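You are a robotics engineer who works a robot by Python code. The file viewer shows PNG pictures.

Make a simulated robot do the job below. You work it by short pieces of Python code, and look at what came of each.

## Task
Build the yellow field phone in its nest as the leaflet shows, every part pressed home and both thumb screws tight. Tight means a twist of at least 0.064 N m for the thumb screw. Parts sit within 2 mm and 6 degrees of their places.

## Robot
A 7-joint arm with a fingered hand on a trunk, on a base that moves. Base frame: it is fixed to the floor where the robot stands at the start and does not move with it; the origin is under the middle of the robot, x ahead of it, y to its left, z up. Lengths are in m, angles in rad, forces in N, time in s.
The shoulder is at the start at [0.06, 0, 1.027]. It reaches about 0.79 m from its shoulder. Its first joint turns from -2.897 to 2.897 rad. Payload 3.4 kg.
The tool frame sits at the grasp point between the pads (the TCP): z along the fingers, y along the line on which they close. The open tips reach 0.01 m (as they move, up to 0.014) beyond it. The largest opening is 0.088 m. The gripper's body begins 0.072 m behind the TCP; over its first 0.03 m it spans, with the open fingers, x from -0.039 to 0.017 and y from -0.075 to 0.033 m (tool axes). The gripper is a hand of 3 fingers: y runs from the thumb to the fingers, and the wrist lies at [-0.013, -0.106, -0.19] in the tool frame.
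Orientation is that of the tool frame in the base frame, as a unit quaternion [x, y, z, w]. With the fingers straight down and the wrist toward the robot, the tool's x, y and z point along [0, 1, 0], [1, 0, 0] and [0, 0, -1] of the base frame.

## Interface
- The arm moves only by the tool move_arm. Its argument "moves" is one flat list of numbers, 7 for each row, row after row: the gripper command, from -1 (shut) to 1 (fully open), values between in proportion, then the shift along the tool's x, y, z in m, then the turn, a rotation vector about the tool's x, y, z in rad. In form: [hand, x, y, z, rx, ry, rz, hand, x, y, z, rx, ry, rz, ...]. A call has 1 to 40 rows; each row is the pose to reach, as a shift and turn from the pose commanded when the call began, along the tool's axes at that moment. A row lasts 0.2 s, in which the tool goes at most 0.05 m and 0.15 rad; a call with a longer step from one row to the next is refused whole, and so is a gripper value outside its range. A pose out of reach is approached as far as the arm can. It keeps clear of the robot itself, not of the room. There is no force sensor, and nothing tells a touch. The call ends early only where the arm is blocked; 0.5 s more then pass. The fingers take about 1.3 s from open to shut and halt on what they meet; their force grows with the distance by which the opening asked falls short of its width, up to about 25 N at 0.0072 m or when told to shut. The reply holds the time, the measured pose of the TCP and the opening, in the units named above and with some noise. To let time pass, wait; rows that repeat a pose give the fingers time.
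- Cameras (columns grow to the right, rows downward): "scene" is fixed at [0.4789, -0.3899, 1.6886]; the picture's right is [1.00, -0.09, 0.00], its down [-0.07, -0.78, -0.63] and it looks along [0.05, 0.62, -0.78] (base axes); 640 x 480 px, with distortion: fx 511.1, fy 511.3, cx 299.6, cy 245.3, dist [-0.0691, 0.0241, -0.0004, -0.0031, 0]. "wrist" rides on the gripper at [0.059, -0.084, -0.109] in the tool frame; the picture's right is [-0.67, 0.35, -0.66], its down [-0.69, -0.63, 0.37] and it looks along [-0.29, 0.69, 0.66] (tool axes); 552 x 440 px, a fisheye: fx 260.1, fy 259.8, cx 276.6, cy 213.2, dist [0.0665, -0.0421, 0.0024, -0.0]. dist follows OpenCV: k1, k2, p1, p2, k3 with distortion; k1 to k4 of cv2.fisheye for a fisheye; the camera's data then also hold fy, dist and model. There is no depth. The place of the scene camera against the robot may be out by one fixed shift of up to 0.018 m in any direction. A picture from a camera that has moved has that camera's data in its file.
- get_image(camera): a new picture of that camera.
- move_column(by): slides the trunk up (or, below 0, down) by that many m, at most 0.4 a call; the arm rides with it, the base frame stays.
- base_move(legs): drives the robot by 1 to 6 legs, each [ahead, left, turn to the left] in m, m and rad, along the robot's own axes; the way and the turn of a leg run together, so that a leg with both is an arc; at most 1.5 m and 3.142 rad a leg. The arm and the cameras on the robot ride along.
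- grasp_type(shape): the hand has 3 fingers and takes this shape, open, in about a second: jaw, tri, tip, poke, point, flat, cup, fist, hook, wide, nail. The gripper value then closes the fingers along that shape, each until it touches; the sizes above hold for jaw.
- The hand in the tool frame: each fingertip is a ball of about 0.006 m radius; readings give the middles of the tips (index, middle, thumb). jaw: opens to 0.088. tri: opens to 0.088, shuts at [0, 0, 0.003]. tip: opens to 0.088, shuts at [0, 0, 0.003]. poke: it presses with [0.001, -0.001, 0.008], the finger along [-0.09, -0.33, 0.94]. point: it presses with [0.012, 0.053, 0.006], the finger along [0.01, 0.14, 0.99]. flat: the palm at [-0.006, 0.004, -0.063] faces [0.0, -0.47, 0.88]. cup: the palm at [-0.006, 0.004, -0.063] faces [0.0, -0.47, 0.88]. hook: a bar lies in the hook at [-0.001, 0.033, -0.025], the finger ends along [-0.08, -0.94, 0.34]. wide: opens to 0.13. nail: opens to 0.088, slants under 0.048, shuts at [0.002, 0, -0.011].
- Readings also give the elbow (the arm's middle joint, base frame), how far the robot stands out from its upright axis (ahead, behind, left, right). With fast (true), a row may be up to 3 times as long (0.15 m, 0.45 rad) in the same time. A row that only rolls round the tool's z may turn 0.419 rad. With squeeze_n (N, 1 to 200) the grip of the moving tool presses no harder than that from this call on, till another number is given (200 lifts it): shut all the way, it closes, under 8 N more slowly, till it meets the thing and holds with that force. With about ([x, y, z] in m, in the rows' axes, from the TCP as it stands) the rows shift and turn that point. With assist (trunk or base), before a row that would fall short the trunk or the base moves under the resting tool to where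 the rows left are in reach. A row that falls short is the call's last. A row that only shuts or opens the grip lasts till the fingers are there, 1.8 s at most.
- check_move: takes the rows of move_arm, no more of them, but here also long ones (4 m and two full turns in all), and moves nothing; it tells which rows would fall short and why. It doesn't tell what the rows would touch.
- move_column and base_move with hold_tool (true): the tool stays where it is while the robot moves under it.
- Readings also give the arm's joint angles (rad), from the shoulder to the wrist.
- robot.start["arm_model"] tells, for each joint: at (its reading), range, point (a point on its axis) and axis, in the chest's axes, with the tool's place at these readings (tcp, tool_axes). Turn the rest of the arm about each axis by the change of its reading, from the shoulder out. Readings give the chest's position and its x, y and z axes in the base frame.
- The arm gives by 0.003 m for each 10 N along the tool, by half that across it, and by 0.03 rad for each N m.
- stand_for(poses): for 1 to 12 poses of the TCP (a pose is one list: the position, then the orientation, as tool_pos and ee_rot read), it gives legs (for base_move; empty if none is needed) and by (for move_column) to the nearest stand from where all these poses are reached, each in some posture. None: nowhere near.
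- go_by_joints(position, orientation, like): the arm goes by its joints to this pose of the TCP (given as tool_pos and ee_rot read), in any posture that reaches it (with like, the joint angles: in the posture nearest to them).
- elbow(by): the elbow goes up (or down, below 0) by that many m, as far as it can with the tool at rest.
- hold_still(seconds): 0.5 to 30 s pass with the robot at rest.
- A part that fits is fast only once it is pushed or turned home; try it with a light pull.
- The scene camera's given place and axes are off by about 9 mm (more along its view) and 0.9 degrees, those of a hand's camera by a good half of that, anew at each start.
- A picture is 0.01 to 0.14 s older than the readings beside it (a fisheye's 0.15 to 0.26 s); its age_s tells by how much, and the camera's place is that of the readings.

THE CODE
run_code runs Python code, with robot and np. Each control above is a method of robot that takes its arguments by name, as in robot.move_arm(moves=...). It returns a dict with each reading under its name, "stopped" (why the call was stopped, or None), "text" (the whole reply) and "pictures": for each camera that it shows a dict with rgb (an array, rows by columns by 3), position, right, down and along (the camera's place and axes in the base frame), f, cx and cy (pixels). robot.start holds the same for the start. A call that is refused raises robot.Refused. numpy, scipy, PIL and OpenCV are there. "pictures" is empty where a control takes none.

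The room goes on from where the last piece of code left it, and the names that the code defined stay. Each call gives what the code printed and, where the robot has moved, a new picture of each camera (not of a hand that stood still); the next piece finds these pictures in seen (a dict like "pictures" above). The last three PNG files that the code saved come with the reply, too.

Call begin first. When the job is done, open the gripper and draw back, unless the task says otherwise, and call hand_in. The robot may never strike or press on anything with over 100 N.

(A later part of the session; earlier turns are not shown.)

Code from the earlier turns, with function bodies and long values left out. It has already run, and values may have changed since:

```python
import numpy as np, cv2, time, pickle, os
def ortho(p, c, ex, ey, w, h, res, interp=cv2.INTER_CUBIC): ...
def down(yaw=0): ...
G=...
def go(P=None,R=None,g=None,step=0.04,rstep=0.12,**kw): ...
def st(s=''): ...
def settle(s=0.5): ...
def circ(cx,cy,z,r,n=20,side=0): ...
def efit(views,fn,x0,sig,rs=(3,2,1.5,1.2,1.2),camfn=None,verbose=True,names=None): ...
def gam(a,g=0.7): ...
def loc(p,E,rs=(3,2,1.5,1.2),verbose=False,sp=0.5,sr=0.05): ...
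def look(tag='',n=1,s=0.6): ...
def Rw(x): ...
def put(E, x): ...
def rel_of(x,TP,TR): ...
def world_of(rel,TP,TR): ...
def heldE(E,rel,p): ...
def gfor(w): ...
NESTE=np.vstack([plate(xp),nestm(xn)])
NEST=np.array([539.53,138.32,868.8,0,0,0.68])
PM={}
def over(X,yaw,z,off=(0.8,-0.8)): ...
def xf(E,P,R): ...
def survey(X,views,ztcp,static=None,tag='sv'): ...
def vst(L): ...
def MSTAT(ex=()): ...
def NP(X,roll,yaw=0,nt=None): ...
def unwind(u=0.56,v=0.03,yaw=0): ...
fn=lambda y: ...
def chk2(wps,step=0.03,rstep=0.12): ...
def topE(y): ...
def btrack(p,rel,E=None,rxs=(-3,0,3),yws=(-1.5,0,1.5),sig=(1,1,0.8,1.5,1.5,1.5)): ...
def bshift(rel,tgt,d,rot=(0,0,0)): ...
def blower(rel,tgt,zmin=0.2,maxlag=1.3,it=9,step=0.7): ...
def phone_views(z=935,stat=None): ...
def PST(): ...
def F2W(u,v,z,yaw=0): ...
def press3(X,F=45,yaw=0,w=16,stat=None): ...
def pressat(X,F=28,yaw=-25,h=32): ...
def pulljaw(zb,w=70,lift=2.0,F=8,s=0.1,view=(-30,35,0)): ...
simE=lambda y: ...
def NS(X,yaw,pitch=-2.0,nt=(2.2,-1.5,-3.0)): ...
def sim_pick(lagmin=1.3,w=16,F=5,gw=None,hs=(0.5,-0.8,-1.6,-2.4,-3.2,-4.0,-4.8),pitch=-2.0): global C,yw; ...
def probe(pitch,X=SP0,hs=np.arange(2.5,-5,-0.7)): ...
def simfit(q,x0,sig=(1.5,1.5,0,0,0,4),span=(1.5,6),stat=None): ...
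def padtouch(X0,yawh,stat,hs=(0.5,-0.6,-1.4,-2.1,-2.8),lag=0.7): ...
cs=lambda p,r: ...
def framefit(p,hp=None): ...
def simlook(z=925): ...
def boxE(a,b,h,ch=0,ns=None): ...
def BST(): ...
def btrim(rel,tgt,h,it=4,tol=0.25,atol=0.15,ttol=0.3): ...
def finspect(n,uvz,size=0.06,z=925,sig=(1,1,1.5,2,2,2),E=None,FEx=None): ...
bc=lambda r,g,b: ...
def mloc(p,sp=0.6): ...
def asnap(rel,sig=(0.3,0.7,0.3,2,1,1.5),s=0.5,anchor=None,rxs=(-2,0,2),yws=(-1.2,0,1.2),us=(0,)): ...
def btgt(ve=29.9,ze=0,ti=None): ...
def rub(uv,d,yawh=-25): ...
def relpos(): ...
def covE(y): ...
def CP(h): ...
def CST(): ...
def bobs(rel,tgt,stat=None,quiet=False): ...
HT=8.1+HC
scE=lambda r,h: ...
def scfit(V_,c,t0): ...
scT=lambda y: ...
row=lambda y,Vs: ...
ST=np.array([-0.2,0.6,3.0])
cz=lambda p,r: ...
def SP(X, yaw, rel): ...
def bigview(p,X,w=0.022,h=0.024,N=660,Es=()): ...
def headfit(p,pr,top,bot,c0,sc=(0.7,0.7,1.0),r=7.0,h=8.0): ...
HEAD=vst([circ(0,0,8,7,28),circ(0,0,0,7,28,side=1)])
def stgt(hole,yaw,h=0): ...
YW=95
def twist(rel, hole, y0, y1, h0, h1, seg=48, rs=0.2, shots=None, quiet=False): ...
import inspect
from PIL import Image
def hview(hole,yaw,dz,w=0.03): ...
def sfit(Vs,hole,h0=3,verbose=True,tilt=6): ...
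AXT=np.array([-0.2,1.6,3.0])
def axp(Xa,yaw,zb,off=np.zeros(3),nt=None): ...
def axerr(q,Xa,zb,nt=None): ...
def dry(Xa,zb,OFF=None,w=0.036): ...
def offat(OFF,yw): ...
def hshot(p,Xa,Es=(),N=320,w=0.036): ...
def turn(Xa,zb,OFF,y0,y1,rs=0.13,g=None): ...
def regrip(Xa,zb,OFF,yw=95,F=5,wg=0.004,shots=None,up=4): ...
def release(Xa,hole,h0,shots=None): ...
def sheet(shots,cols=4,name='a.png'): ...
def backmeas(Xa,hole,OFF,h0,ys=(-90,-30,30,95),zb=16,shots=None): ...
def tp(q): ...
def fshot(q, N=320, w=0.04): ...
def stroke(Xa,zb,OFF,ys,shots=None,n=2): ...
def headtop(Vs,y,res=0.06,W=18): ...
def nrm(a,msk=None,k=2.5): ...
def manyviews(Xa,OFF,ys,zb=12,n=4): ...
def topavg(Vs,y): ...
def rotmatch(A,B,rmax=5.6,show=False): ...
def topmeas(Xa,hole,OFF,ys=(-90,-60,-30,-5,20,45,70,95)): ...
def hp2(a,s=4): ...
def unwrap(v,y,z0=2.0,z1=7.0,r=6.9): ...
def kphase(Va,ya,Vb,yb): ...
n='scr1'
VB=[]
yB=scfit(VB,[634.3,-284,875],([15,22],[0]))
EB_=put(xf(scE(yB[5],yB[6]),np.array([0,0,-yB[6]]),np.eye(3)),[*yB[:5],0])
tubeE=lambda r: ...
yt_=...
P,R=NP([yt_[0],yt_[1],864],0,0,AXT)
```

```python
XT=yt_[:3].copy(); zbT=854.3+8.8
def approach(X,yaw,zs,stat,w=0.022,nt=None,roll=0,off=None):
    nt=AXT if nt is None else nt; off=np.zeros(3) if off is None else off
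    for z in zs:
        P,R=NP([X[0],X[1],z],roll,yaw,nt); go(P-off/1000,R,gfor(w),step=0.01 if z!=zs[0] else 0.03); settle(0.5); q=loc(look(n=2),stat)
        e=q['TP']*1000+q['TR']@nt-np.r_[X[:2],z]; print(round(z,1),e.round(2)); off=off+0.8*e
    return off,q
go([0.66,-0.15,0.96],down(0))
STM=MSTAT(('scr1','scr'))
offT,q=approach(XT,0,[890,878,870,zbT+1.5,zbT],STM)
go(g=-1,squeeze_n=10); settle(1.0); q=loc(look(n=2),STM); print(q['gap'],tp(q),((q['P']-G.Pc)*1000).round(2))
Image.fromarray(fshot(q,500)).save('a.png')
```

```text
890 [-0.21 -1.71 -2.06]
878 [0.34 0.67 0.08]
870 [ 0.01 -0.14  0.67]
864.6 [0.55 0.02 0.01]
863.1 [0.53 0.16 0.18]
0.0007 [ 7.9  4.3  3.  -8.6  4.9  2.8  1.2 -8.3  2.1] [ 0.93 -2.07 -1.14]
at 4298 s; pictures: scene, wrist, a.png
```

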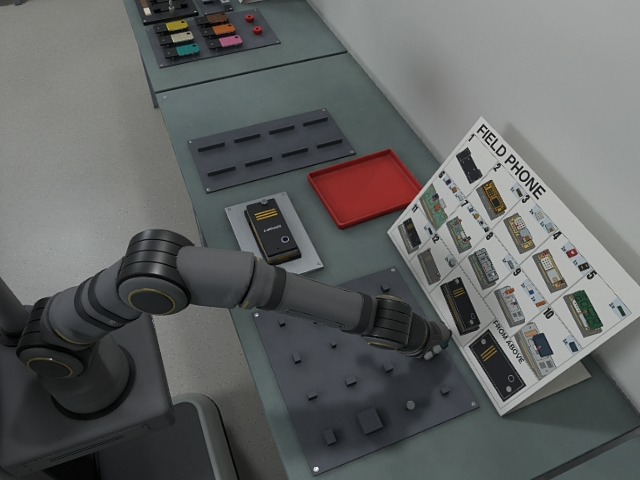

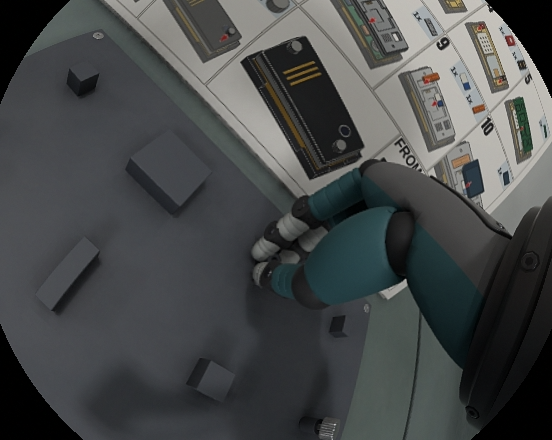

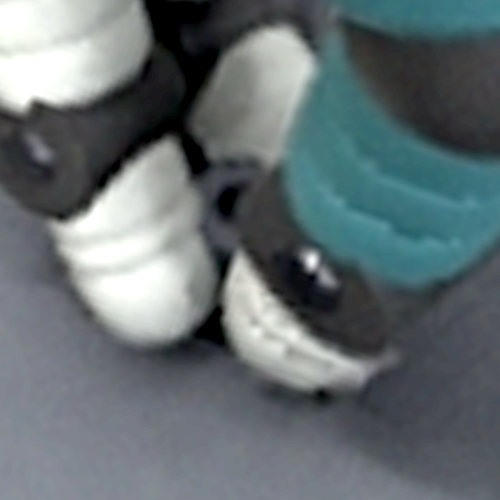

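```python
go(g=gfor(0.022)); go(G.Pc+[0,0,0.03],step=0.01); settle(0.5); q2=loc(look(n=3),STM)
cT=np.array([660,-170,866.3])/1000
a=gam(ortho(q2,cT,np.array([1.,0,0]),np.array([0,-1.,0]),0.16,0.16,0.0002))
a=np.ascontiguousarray(a)
for u_ in range(580,741,20): cv2.putText(a,str(u_),(int((u_-660)/0.2+400)-12,14),0,0.4,(255,255,0)); cv2.line(a,(int((u_-660)/0.2+400),16),(int((u_-660)/0.2+400),26),(255,255,0))
for v_ in range(-240,-89,20): cv2.putText(a,str(v_),(2,int(-(v_+170)/0.2+400)+4),0,0.4,(255,255,0)); cv2.line(a,(40,int(-(v_+170)/0.2+400)),(50,int(-(v_+170)/0.2+400)),(255,255,0))
Image.fromarray(a).save('a.png')
```

```text
at 4302 s; pictures: scene, wrist, a.png
```

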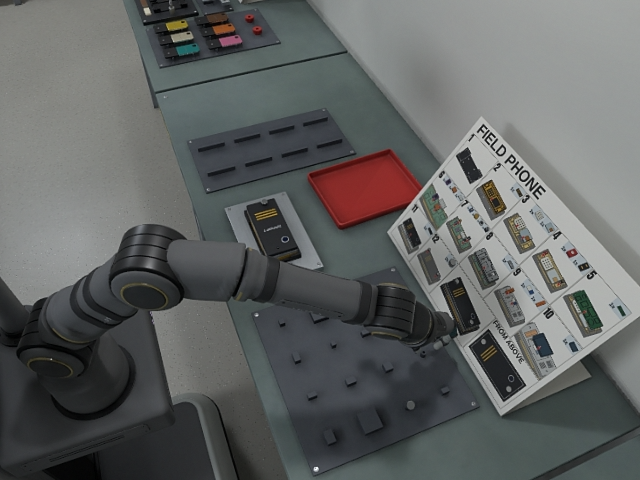

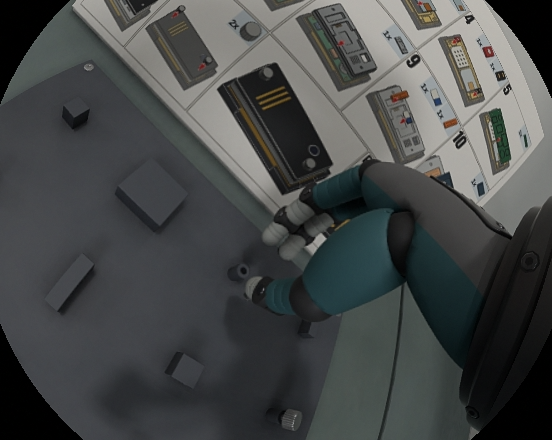

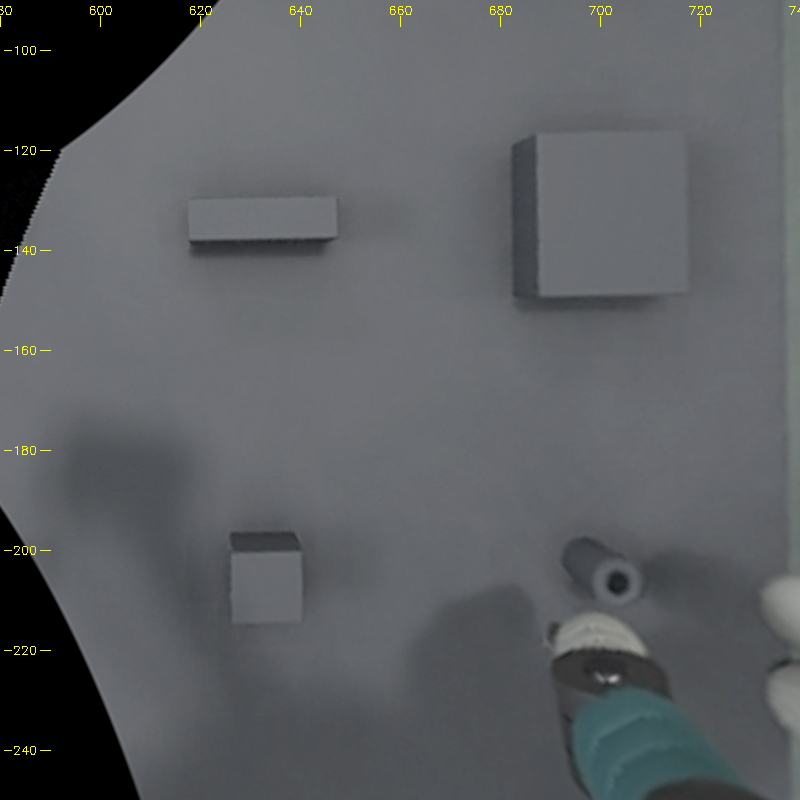

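```python
XL=np.array([632.5,-133.7,0]); NT0=np.array([0,0,3.0])
P,R=NP([XL[0],XL[1],900],0,-90,NT0); print(chk2([(P,R,G.grip),(P-[0,0,0.037],R,G.grip)],0.05))
go(G.Pc+[0,0,0.02]); go(P+[0,0,0.02],R,rstep=0.14)
offL,q=approach(XL,-89,[890,875,868,zbT+1.5,zbT],STM,nt=NT0)
def pulloff(F,N=9,dz=1.2,shots=None):
    P0=G.Pc.copy(); go(g=-1,squeeze_n=F); settle(1.0); q=loc(look(n=2),STM); z0=q['TP'][2]*1000; print('gap',q['gap'],tp(q),'lag',((q['P']-G.Pc)*1000).round(2)); l0=(q['TP']-G.Pc)[2]*1000
    for k in range(1,N+1):
        go(P0+[0,0,k*dz/1000],step=0.002); settle(0.5); q=loc(look(n=1),STM); rise=q['TP'][2]*1000-z0; give=k*dz-rise
        print(' cmd %.1f rise %.2f give %.2f -> %.1f N gap %.4f'%(k*dz,rise,give,give/0.3,q['gap']),tp(q)[2::3])
        if shots is not None: shots.append(fshot(q,240))
        if rise>3.0: break
    go(g=gfor(0.022)); go(P0+[0,0,0.004],step=0.004); go(P0,step=0.002)
sh_=[]; pulloff(10,shots=sh_); sheet(sh_,5)
```

```text
(15, 'every row is in reach')
890 [ 0.19 -1.28 -0.12]
875 [ 0.38 -0.05 -0.97]
868 [ 0.11 -0.11 -0.16]
864.6 [-0.29  0.25 -0.02]
863.1 [0.28 0.26 0.04]
gap 0.0031 [ 7.2  8.   4.3 -8.1  8.2  3.2 -0.1 -7.7  3.9] lag [0.72 0.04 0.28]
 cmd 1.2 rise 0.23 give 0.97 -> 3.2 N gap 0.0033 [4.3 3.2 3.9]
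 cmd 2.4 rise 0.63 give 1.77 -> 5.9 N gap 0.0028 [4.3 3.2 3.9]
 cmd 3.6 rise 1.10 give 2.50 -> 8.3 N gap 0.0028 [4.3 3.2 3.9]
 cmd 4.8 rise 1.64 give 3.16 -> 10.5 N gap 0.0024 [4.3 3.2 3.9]
 cmd 6.0 rise 3.20 give 2.80 -> 9.3 N gap 0.0025 [4.3 3.2 3.9]
at 4328 s; pictures: scene, wrist, a.png
```

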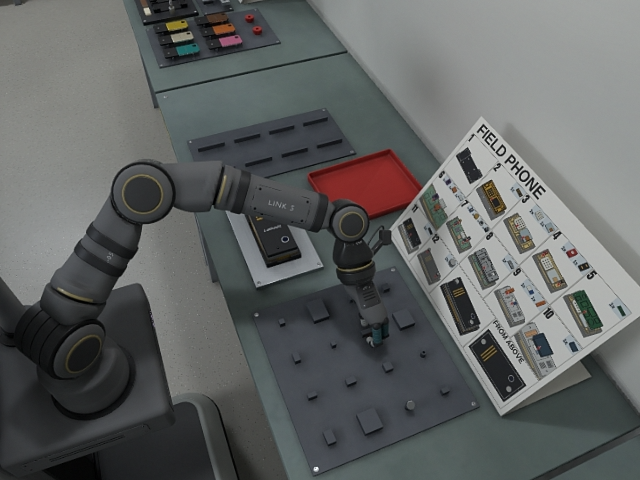

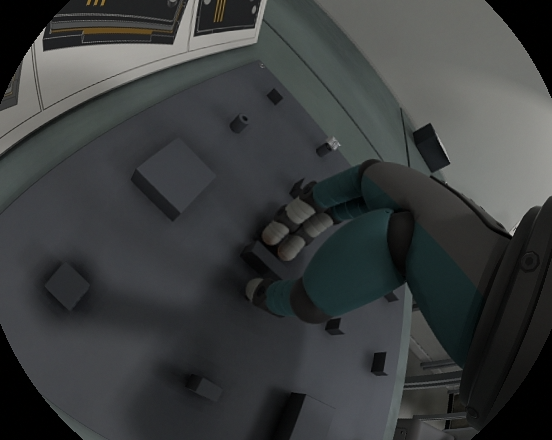

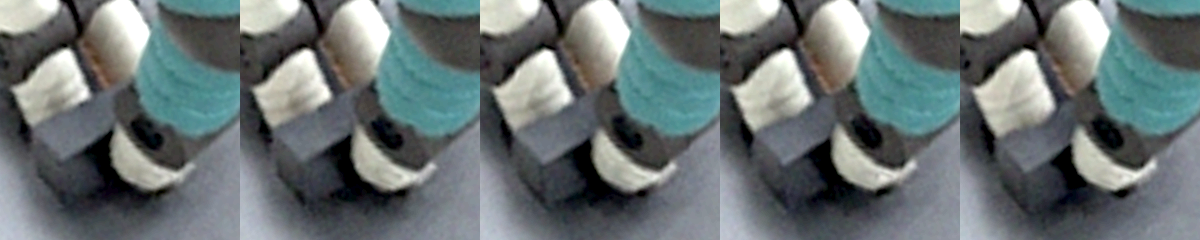

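```python
P0=G.Pc.copy(); settle(0.5); q=loc(look(n=2),STM); z0=q['TP'][2]*1000
for k in range(1,6):
    go(P0+[0,0,k*0.0012],step=0.002); settle(0.5); q=loc(look(n=1),STM); rise=q['TP'][2]*1000-z0; print(' free cmd %.1f rise %.2f give %.2f'%(k*1.2,rise,k*1.2-rise))
go(P0,step=0.002)
G.errmax=12
pulloff(15,N=8,dz=1.5); pulloff(25,N=8,dz=1.6)
G.errmax=9
```

```text
free cmd 1.2 rise 1.10 give 0.10
 free cmd 2.4 rise 1.75 give 0.65
 free cmd 3.6 rise 3.46 give 0.14
 free cmd 4.8 rise 4.20 give 0.60
 free cmd 6.0 rise 5.51 give 0.49
gap 0.0056 [ 5.3  7.7  2.6 -7.6  7.4  2.5  0.7 -7.2  2.8] lag [ 1.57 -1.35 -1.22]
 cmd 1.5 rise 0.29 give 1.21 -> 4.0 N gap 0.0056 [2.6 2.5 2.8]
 cmd 3.0 rise 0.72 give 2.28 -> 7.6 N gap 0.0046 [2.6 2.5 1.7]
 cmd 4.5 rise 1.14 give 3.36 -> 11.2 N gap 0.0045 [2.6 3.4 1.7]
 cmd 6.0 rise 1.85 give 4.15 -> 13.8 N gap 0.0045 [2.6 3.4 1.7]
 cmd 7.5 rise 3.15 give 4.35 -> 14.5 N gap 0.0044 [2.6 3.4 1.7]
gap 0.0027 [  5.    6.6   4.2 -10.2   6.7   2.5  -0.9  -8.2   2. ] lag [ 2.46 -0.77 -3.32]
 cmd 1.6 rise 0.19 give 1.41 -> 4.7 N gap 0.0024 [4.2 2.5 2.6]
 cmd 3.2 rise 0.41 give 2.79 -> 9.3 N gap 0.0024 [4.2 2.5 2.6]
 cmd 4.8 rise 0.57 give 4.23 -> 14.1 N gap 0.0024 [4.2 3.5 2.6]
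 cmd 6.4 rise 0.91 give 5.49 -> 18.3 N gap 0.0024 [4.2 3.5 2.6]
 cmd 8.0 rise 1.18 give 6.82 -> 22.7 N gap 0.0024 [4.2 3.5 2.6]
 cmd 9.6 rise 2.76 give 6.84 -> 22.8 N gap 0.0016 [4.2 4.5 2.9]
 cmd 11.2 rise 12.16 give -0.96 -> -3.2 N gap 0.0000 [ 0.9 -2.7 -5.1]
at 4370 s; pictures: scene, wrist
```

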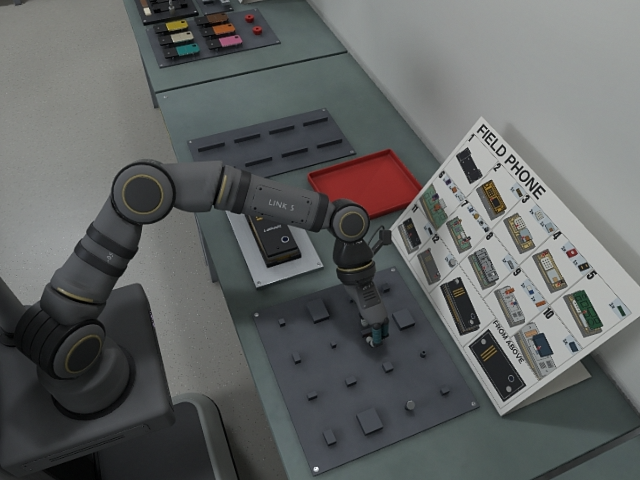

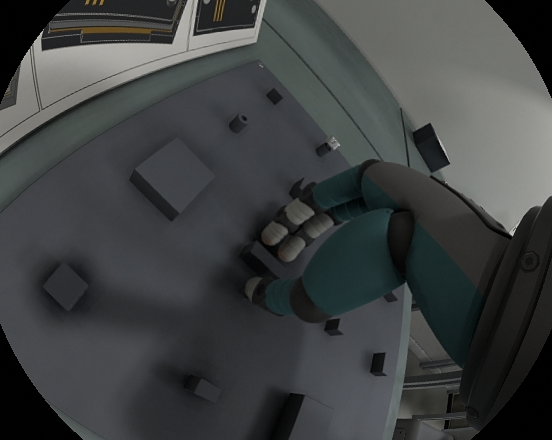

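```python
go(G.Pc+[0,0,0.05],g=gfor(0.032),step=0.015,squeeze_n=5)
axB=Rw([*yB[:5],0])[:,2]; tB=yB[:3]-axB*(yB[2]-866.3)/axB[2]; print('axis at tube top',tB)
ytB=efit(VB,lambda y:put(circ(0,0,0,4.65,20,side=1),[y[0],y[1],854.25,0,0,0]),[tB[0],tB[1]],[1.5,1.5],rs=(4,3,2,1.5,1.2),verbose=False); print('tube',ytB,G.fit['n'],G.fit['inl'])
NB=np.array([-0.2,1.0,3.0])
P,R=NP([tB[0],tB[1],905],0,-90,NB); print(chk2([(P,R,G.grip),(P-[0,0,0.035],R,G.grip)],0.05)); st()
```

```text
axis at tube top [ 634.4861 -282.6303  866.3   ]
tube [ 634.207  -281.5683] 28 0.9642857142857143
(4, 'every row is in reach')
 P [ 0.6321 -0.1341  0.9168] err mm [-0.1 -1.3 -0.3] deg [-0.23  0.03  0.1 ] gap 0.0312 q [-0.62  0.78 -0.97  1.35 -0.02  1.17  1.42]
at 4371 s; pictures: scene, wrist
```

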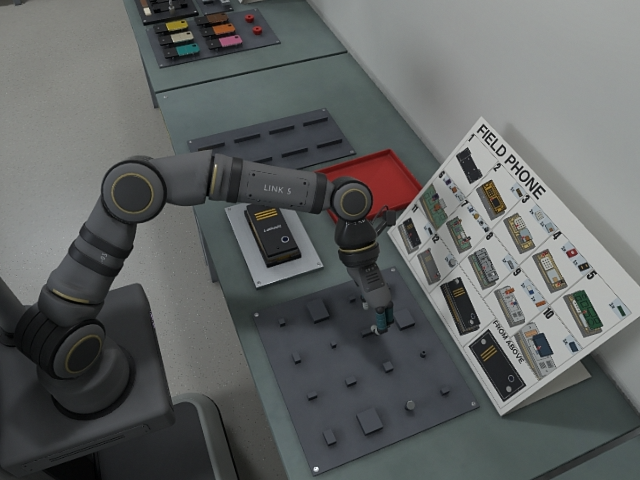

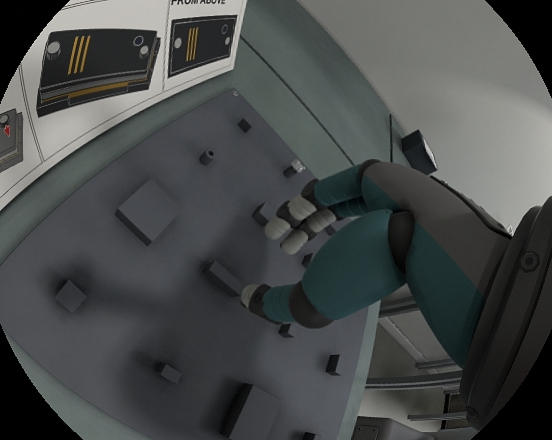

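```python
XB=np.array([634.3,-281.8,866.3]); 
offB,q=approach(XB,-90,[905,890,878,872.2],STM,w=0.036,nt=NB); st()
EB_=put(xf(scE(7,8),np.array([0,0,-8]),np.eye(3)),[*yB[:5],0])
Image.fromarray(bigview(q,np.array([634.3,-284,869])/1000,0.06,0.05,700,Es=[EB_])[0]).save('a.png')
```

```text
905 [-0.05 -0.97 -0.44]
890 [ 0.09 -0.45 -0.  ]
878 [ 0.11 -0.38  0.32]
872.2 [ 0.18 -0.04 -0.22]
 P [ 0.6349 -0.281   0.8755] err mm [ 0.5 -1.6  0.2] deg [-0.2   0.26 -0.07] gap 0.0356 q [-0.23  0.9  -0.88  1.24  0.06  0.98  1.21]
at 4380 s; pictures: scene, wrist, a.png
```

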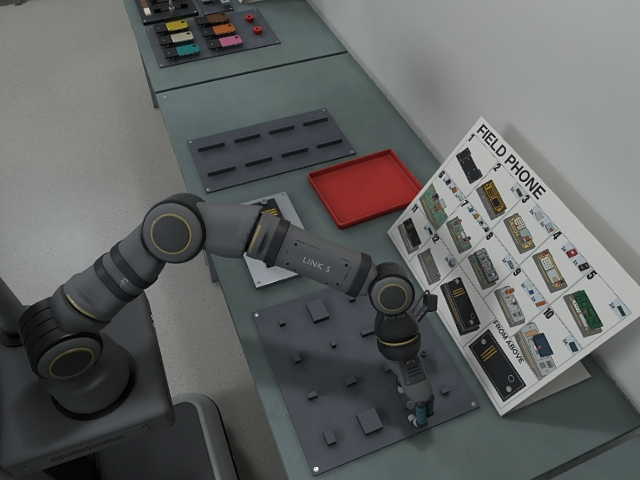

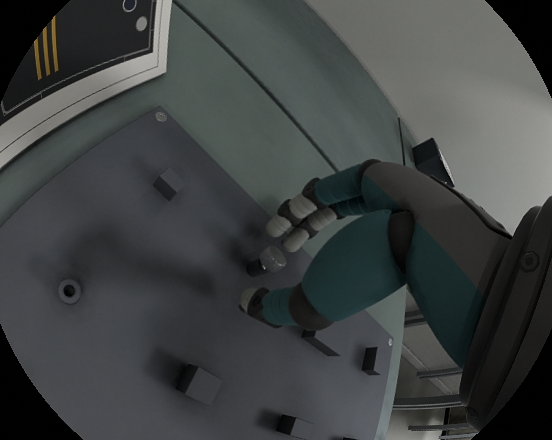

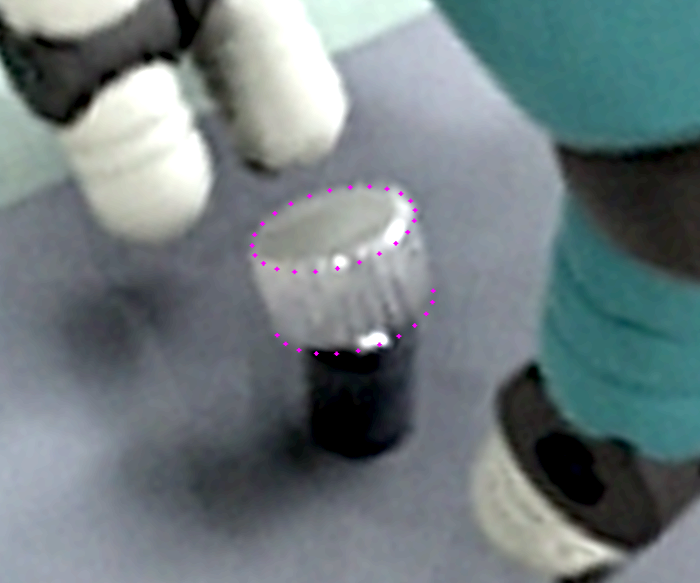

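```python
sh_=[]
for w_ in (0.027,0.023,0.019,0.015):
    go(g=gfor(w_),squeeze_n=4); settle(0.6); q=loc(look(n=2),STM); print(w_,q['gap'],tp(q))
    sh_.append(bigview(q,np.array([634.3,-283,869])/1000,0.04,0.04,400,Es=[put(scE(7.,8.),[XB[0],XB[1],866.3,0,0,0])])[0])
sheet(sh_,4)
```

```text
0.027 0.0279 [  7.3  19.5   3.3  -7.   18.5   2.6   0.5 -20.6   1.9]
0.023 0.0254 [  6.3  17.5   2.9  -7.2  17.4   3.1  -0.3 -18.4   2.3]
0.019 0.0215 [  7.1  15.1   3.2  -6.7  15.7   3.1   0.4 -16.4   1.6]
0.015 0.0156 [  6.1  13.3   4.   -7.   12.8   2.7   0.  -15.    1.7]
at 4389 s; pictures: scene, wrist, a.png
```

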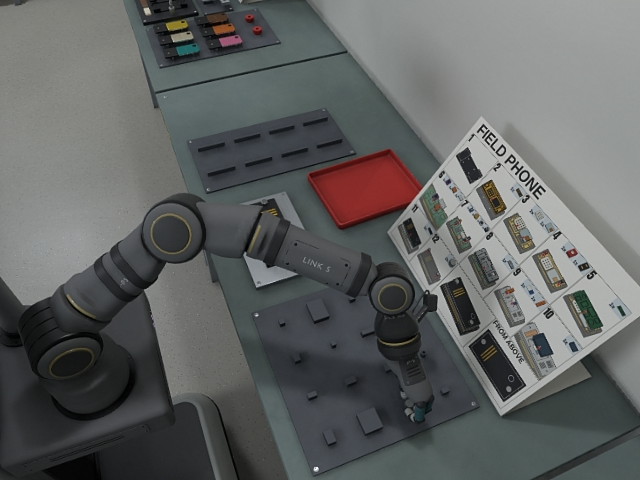

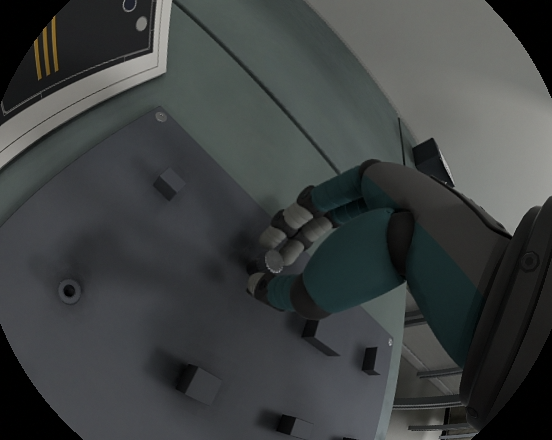

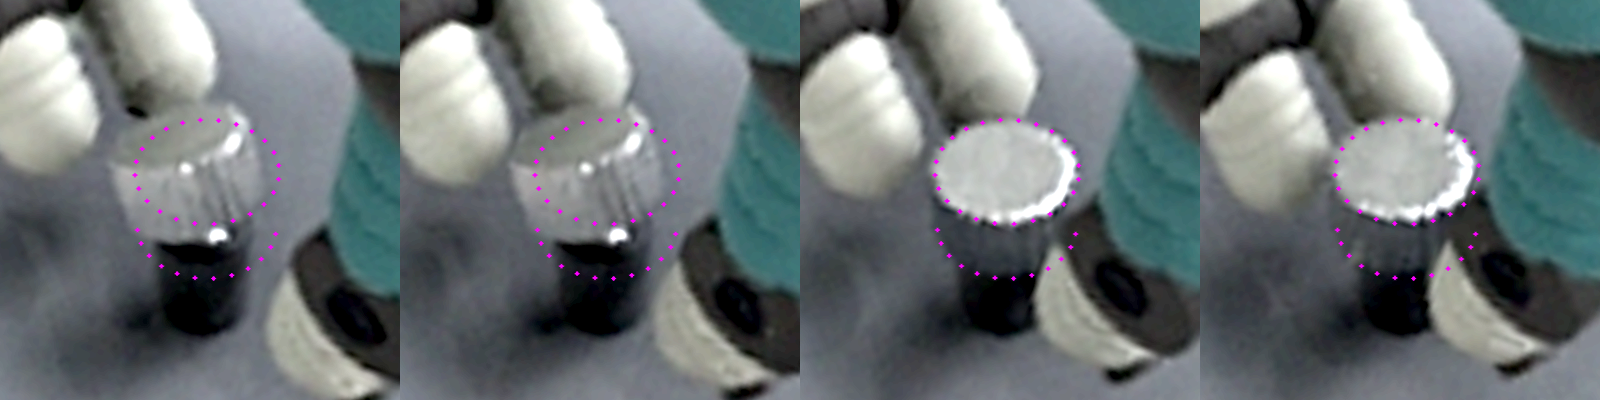

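```python
go(g=gfor(0.02)); settle(0.5); q0=loc(look(n=4),STM)
yU=efit([q0],lambda y:put(scE(7.,8.),[y[0],y[1],866.3,0,0,0]),XB[:2],[1,1],rs=(2.5,2,1.5,1.2),verbose=False); print(yU,G.fit['n'],G.fit['inl'])
xB0=np.array([yU[0],yU[1],866.3,0,0,-90]); print('rel before',rel_of(xB0,q0).round(2))
go(g=gfor(0.006),squeeze_n=5); settle(0.8); q1=loc(look(n=4),STM); print(q1['gap'],tp(q1),rel_of(xB0,q1).round(2))
P0=G.Pc.copy()
for dz in (0.003,0.008,0.02): go(P0+[0,0,dz],step=0.003)
settle(0.5); q2=loc(look(n=4),STM); print(q2['gap'],tp(q2))
relB=rel_of(xB0,q1); relB[5]=0
sheet([bigview(q,q['TP']+q['TR']@[0,0.001,0.006],0.036,0.036,500,Es=[heldE(HEAD,relB,q)])[0] for q in (q0,q1,q2)],3)
```

```text
[ 634.4069 -282.6086] 27 0.6666666666666666
Traceback (most recent call last):
  File "code289", line 3, in <module>
    xB0=np.array([yU[0],yU[1],866.3,0,0,-90]); print('rel before',rel_of(xB0,q0).round(2))
                                                                  ~~~~~~^^^^^^^^
TypeError: rel_of() missing 1 required positional argument: 'TR'
at 4391 s; pictures: scene, wrist
```

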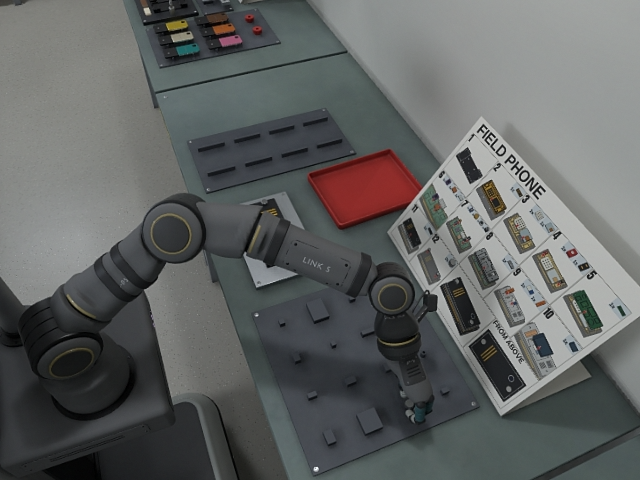

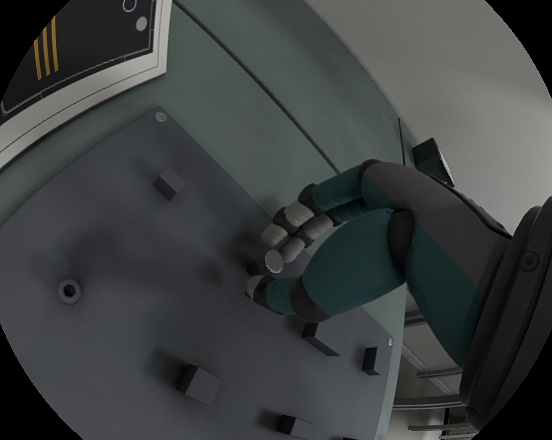

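```python
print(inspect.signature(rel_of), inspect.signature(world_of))
ro=lambda x,q:rel_of(x,q['TP'],q['TR'])
print('rel before',ro(xB0,q0).round(2))
go(g=gfor(0.006),squeeze_n=5); settle(0.8); q1=loc(look(n=4),STM); print(q1['gap'],tp(q1),ro(xB0,q1).round(2))
relB=ro(xB0,q1); relB[5]=0
sheet([bigview(q,q['TP']+q['TR']@[0,0.001,0.006],0.036,0.036,600,Es=[heldE(HEAD,relB,q)])[0] for q in (q0,q1)],2)
```

```text
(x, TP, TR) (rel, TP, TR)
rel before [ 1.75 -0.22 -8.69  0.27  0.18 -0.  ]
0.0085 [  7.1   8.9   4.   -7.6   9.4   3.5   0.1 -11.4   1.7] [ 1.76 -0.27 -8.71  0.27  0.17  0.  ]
at 4393 s; pictures: scene, wrist, a.png
```

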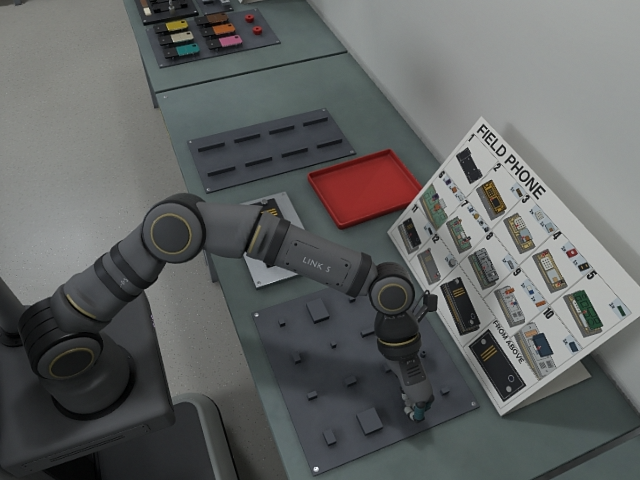

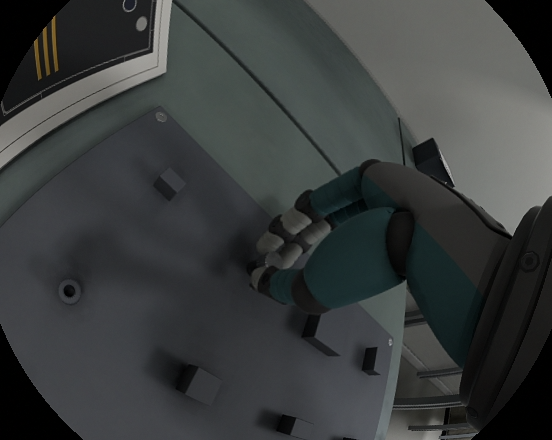

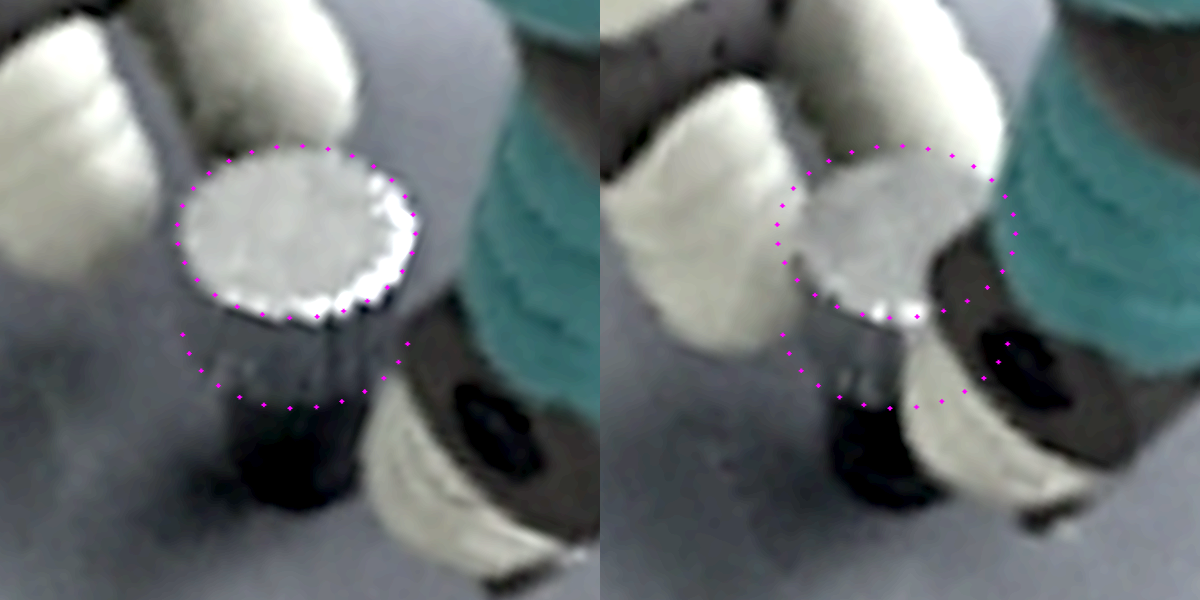

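```python
P0=G.Pc.copy(); QL=[q1]
for dz in (0.003,0.009,0.025):
    go(P0+[0,0,dz],step=0.003); settle(0.5); q=loc(look(n=4),STM); QL.append(q); print(q['gap'],tp(q))
sheet([bigview(q,q['TP']+q['TR']@[0,0.001,0.006],0.03,0.03,450,Es=[heldE(HEAD,relB,q)])[0] for q in QL],4)
```

```text
0.0084 [  7.1   8.9   4.   -7.6   9.4   3.5   0.1 -11.4   1.7]
0.0084 [  7.1   8.9   4.   -7.6   9.4   3.5   0.1 -11.4   1.7]
0.0084 [  7.1   8.9   4.   -7.6   9.4   3.5   0.1 -11.4   1.7]
at 4400 s; pictures: scene, wrist, a.png
```

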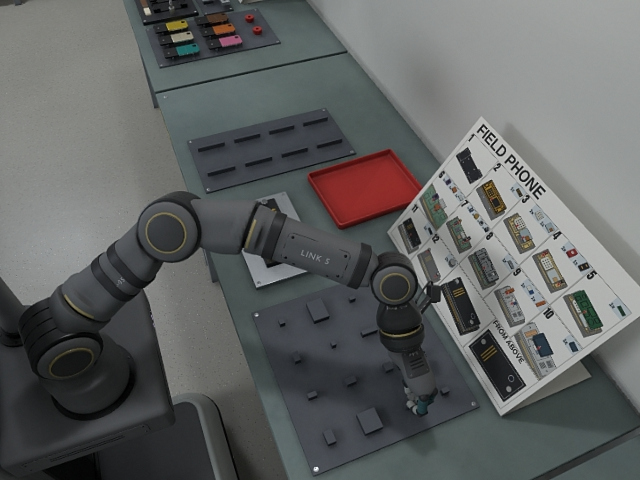

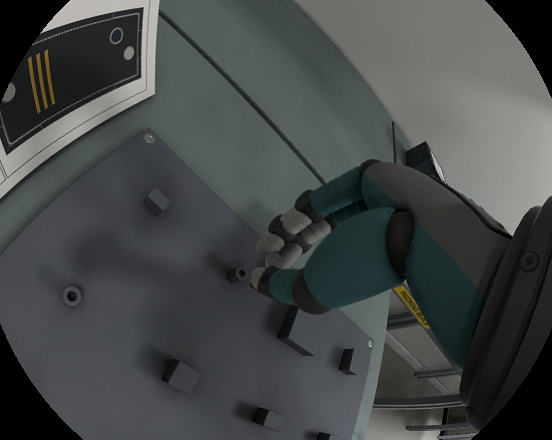

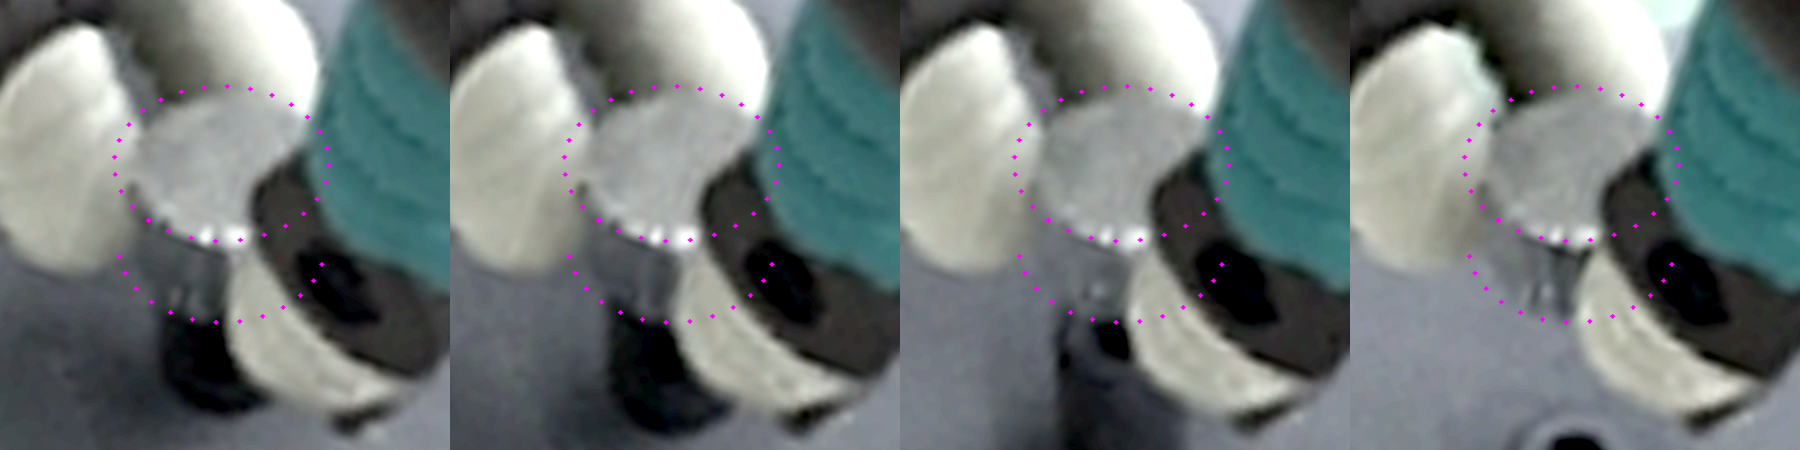

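```python
relB=np.array([1.5,-0.5,-8.7,0,0,0]); QB_ref=QL[-1]
go(G.Pc+[0,0,0.06],step=0.02); go([0.62,-0.12,0.97],down(-30),step=0.03,rstep=0.12); unwind(); st()
G.area='phone'; HOLEB=(-6.1,-58.85); XH=F2W(HOLEB[0],HOLEB[1],HT); print(XH)
VH=[]
for yaw in (-80,-25,35,95):
    R=down(yaw); d_=R@np.array([0.57,-0.82,0]); d_[2]=0
    P,R=SP(XH[:3]+[0,0,26],yaw,relB); r_=chk2([(P,R,G.grip)],0.05)
    if 'every' not in r_[1]: print(yaw,r_); continue
    go(P,R,step=0.02,rstep=0.14); settle(0.5); VH.append(loc(look(n=4),NESTE)); st()
x=efit(VH,lambda x:put(G.FE,x),G.XF,[0.6,0.6,0,0,0,0.5],verbose=False); print('frame',(x-NEST).round(2),'moved',(x-G.XF).round(2),G.fit['n']); G.XF=x
VH=[loc(v,PST()) for v in VH]; XH=F2W(HOLEB[0],HOLEB[1],HT)
sheet([bigview(v,XH[:3]/1000,0.02,0.02,400,Es=[put(circ(0,0,0,2.5,12),XH)])[0] for v in VH]+[bigview(q,q['TP']+q['TR']@[0,0.001,0.006],0.03,0.03,400,Es=[heldE(HEAD,relB,q)])[0] for q in VH],len(VH))
```

```text
joints P [0.5599 0.0297 1.1007] err mm [-0.1 -0.3  0.7] deg [ 0.21 -0.27 -0.17] gap 0.0089 q [-0.16 -0.13  0.    1.92 -0.14  0.72  0.24]
 P [0.5585 0.0304 0.9598] err mm [-1.5  0.4 -0.2] deg [-0.19  0.43 -0.1 ] gap 0.01 q [-0.1  -0.07  0.06  2.05 -0.19  0.54  0.3 ]
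 P [0.5585 0.0304 0.9598] err mm [-1.5  0.4 -0.2] deg [-0.19  0.43 -0.1 ] gap 0.01 q [-0.1  -0.07  0.06  2.05 -0.19  0.54  0.3 ]
[533.3968  79.254  894.2932   0.       0.       0.6339]
 P [0.5347 0.0821 0.9287] err mm [ 1.   1.3 -0.3] deg [-0.22  0.24  0.32] gap 0.0087 q [-0.32  0.36  0.27  1.64 -0.68  1.49  2.16]
 P [0.5315 0.0809 0.9285] err mm [-0.7  0.5 -0.5] deg [-0.3   0.37  0.06] gap 0.0086 q [-0.2   0.    0.28  2.08 -0.74  0.78  1.37]
 P [0.5316 0.0789 0.9284] err mm [-0.3  0.1 -0.6] deg [-0.28  0.2   0.4 ] gap 0.0079 q [-0.3  -0.04 -0.17  2.13  0.55  0.54 -0.88]
 P [0.5328 0.0797 0.9301] err mm [-0.2  2.   1.1] deg [-0.32  0.26  0.03] gap 0.0079 q [-0.17  0.32 -0.18  1.69  0.72  1.3  -1.92]
frame [-0.54 -0.28  9.16  0.    0.    0.03] moved [ 0.15 -0.13  0.    0.    0.    0.07] 292
at 4426 s; pictures: scene, wrist, a.png
```

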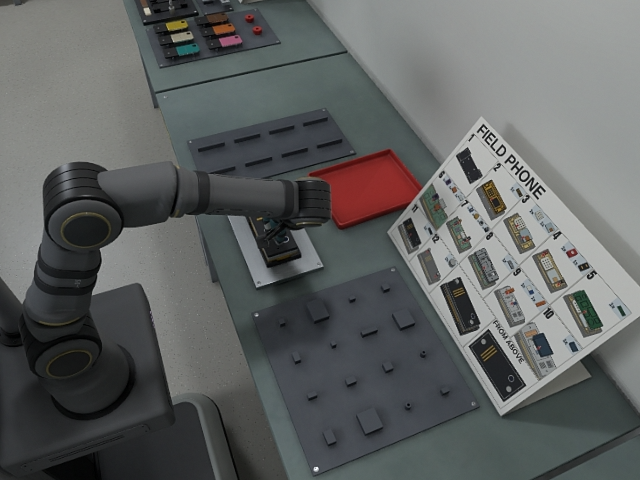

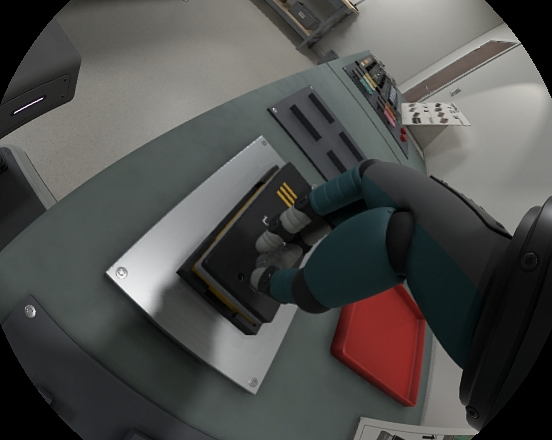

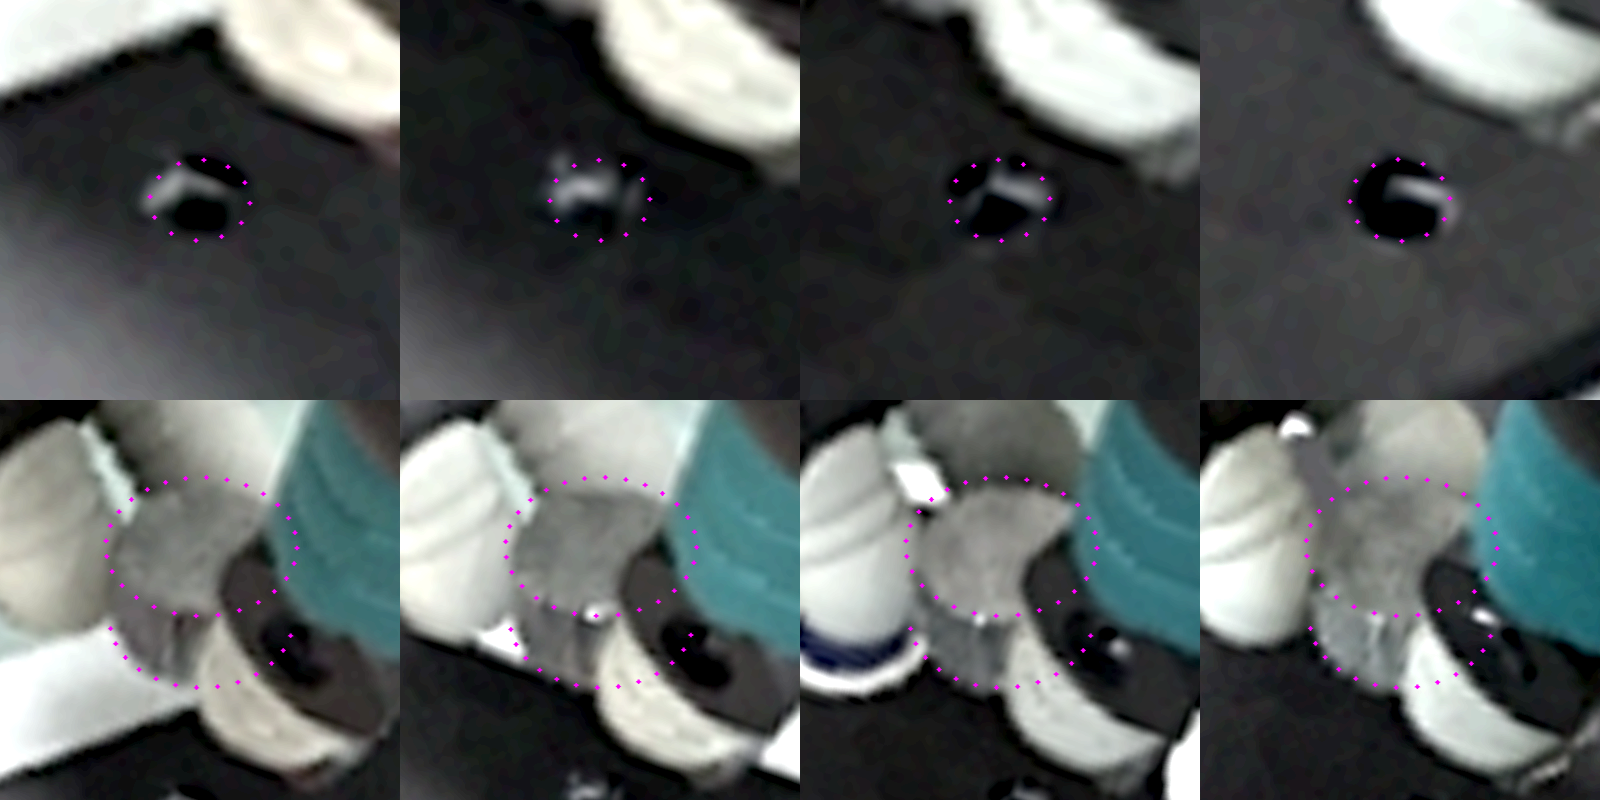

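```python
def sobs(rel,XH,n=2,quiet=False):
    settle(0.5); q=loc(look(n=n),PST()); w=world_of(rel,q['TP'],q['TR']); tip=w[:3]-Rw(w)[:,2]*6.3; d=np.r_[tip[:2]-XH[:2],w[2]-XH[2]]; G.q_=q; G.d3=d
    G.lag=(q['TP']-G.Pc)[2]*1000
    if not quiet: print(' tip off',d[:2].round(2),'head h %.2f'%d[2],'tilt',w[3:5].round(1),'lag %.2f'%G.lag,'gap %.4f'%q['gap'])
    return d
def strim(rel,XH,h,tol=0.2,it=7,gain=0.6):
    d=sobs(rel,XH)
    for k in range(it):
        if np.abs(d[:2]).max()<tol and abs(d[2]-h)<0.6: break
        go(G.Pc+np.r_[-gain*d[:2],0.7*(h-d[2])]/1000,step=0.002); d=sobs(rel,XH)
    return d
P,R=SP(XH[:3]+[0,0,14],95,relB); go(P-[0.0005,0,0],R,step=0.005)
strim(relB,XH,12,0.4); strim(relB,XH,8.0,0.2)
q=G.q_; Image.fromarray(bigview(q,q['TP']+q['TR']@[0,0.001,0.009],0.034,0.034,700,Es=[heldE(HEAD,relB,q),put(circ(0,0,0,2.5,12),XH)])[0]).save('a.png')
```

```text
tip off [-0.87  1.36] head h 12.93 tilt [-0.3  0.2] lag -1.06 gap 0.0094
 tip off [-0.18  0.31] head h 12.35 tilt [-0.3  0.3] lag -0.99 gap 0.0094
 tip off [-0.21  0.3 ] head h 12.37 tilt [-0.3  0.3] lag -0.96 gap 0.0101
 tip off [-0.03  0.14] head h 8.94 tilt [-0.3  0.3] lag -1.33 gap 0.0102
 tip off [-0.56 -0.2 ] head h 8.56 tilt [-0.3  0.3] lag -1.05 gap 0.0102
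 tip off [-0.26  0.49] head h 7.92 tilt [-0.3  0.2] lag -1.30 gap 0.0089
 tip off [-0.26  0.47] head h 7.91 tilt [-0.3  0.2] lag -1.37 gap 0.0108
 tip off [ 0.15 -0.27] head h 8.61 tilt [-0.4  0.3] lag -0.73 gap 0.0108
 tip off [-0.51 -0.26] head h 7.90 tilt [-0.3  0.2] lag -1.01 gap 0.0105
 tip off [ 0.27 -0.09] head h 7.54 tilt [-0.3  0.3] lag -1.45 gap 0.0103
at 4443 s; pictures: scene, wrist, a.png
```

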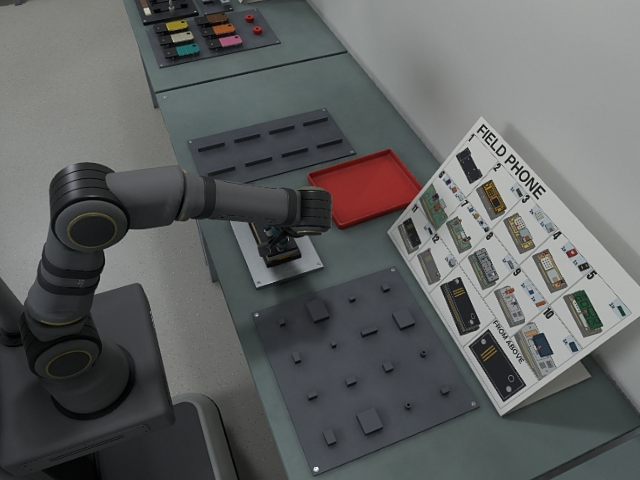

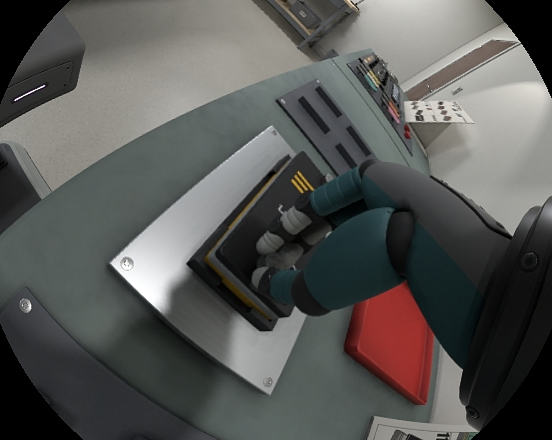

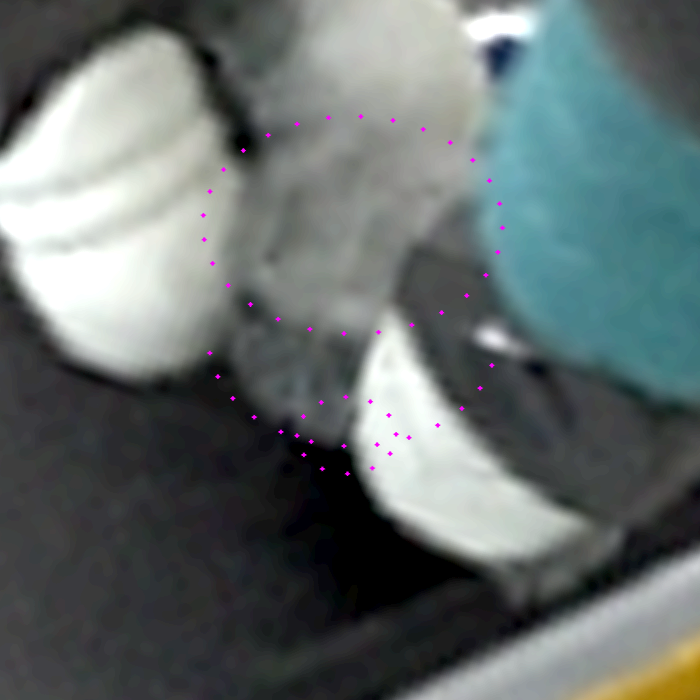

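```python
qn=loc(look(n=6),PST())
def hv(q,rel,N=520): 
    a,pr=bigview(q,q['TP']+q['TR']@[0,0.001,0.0055],0.022,0.022,N,Es=[heldE(HEAD,rel,q)]); return a
sheet([hv(q,relB) for q in (q0,QL[-1],VH[2],VH[3],G.q_,qn)],3)
```

```text
at 4444 s; pictures: scene, wrist, a.png
```

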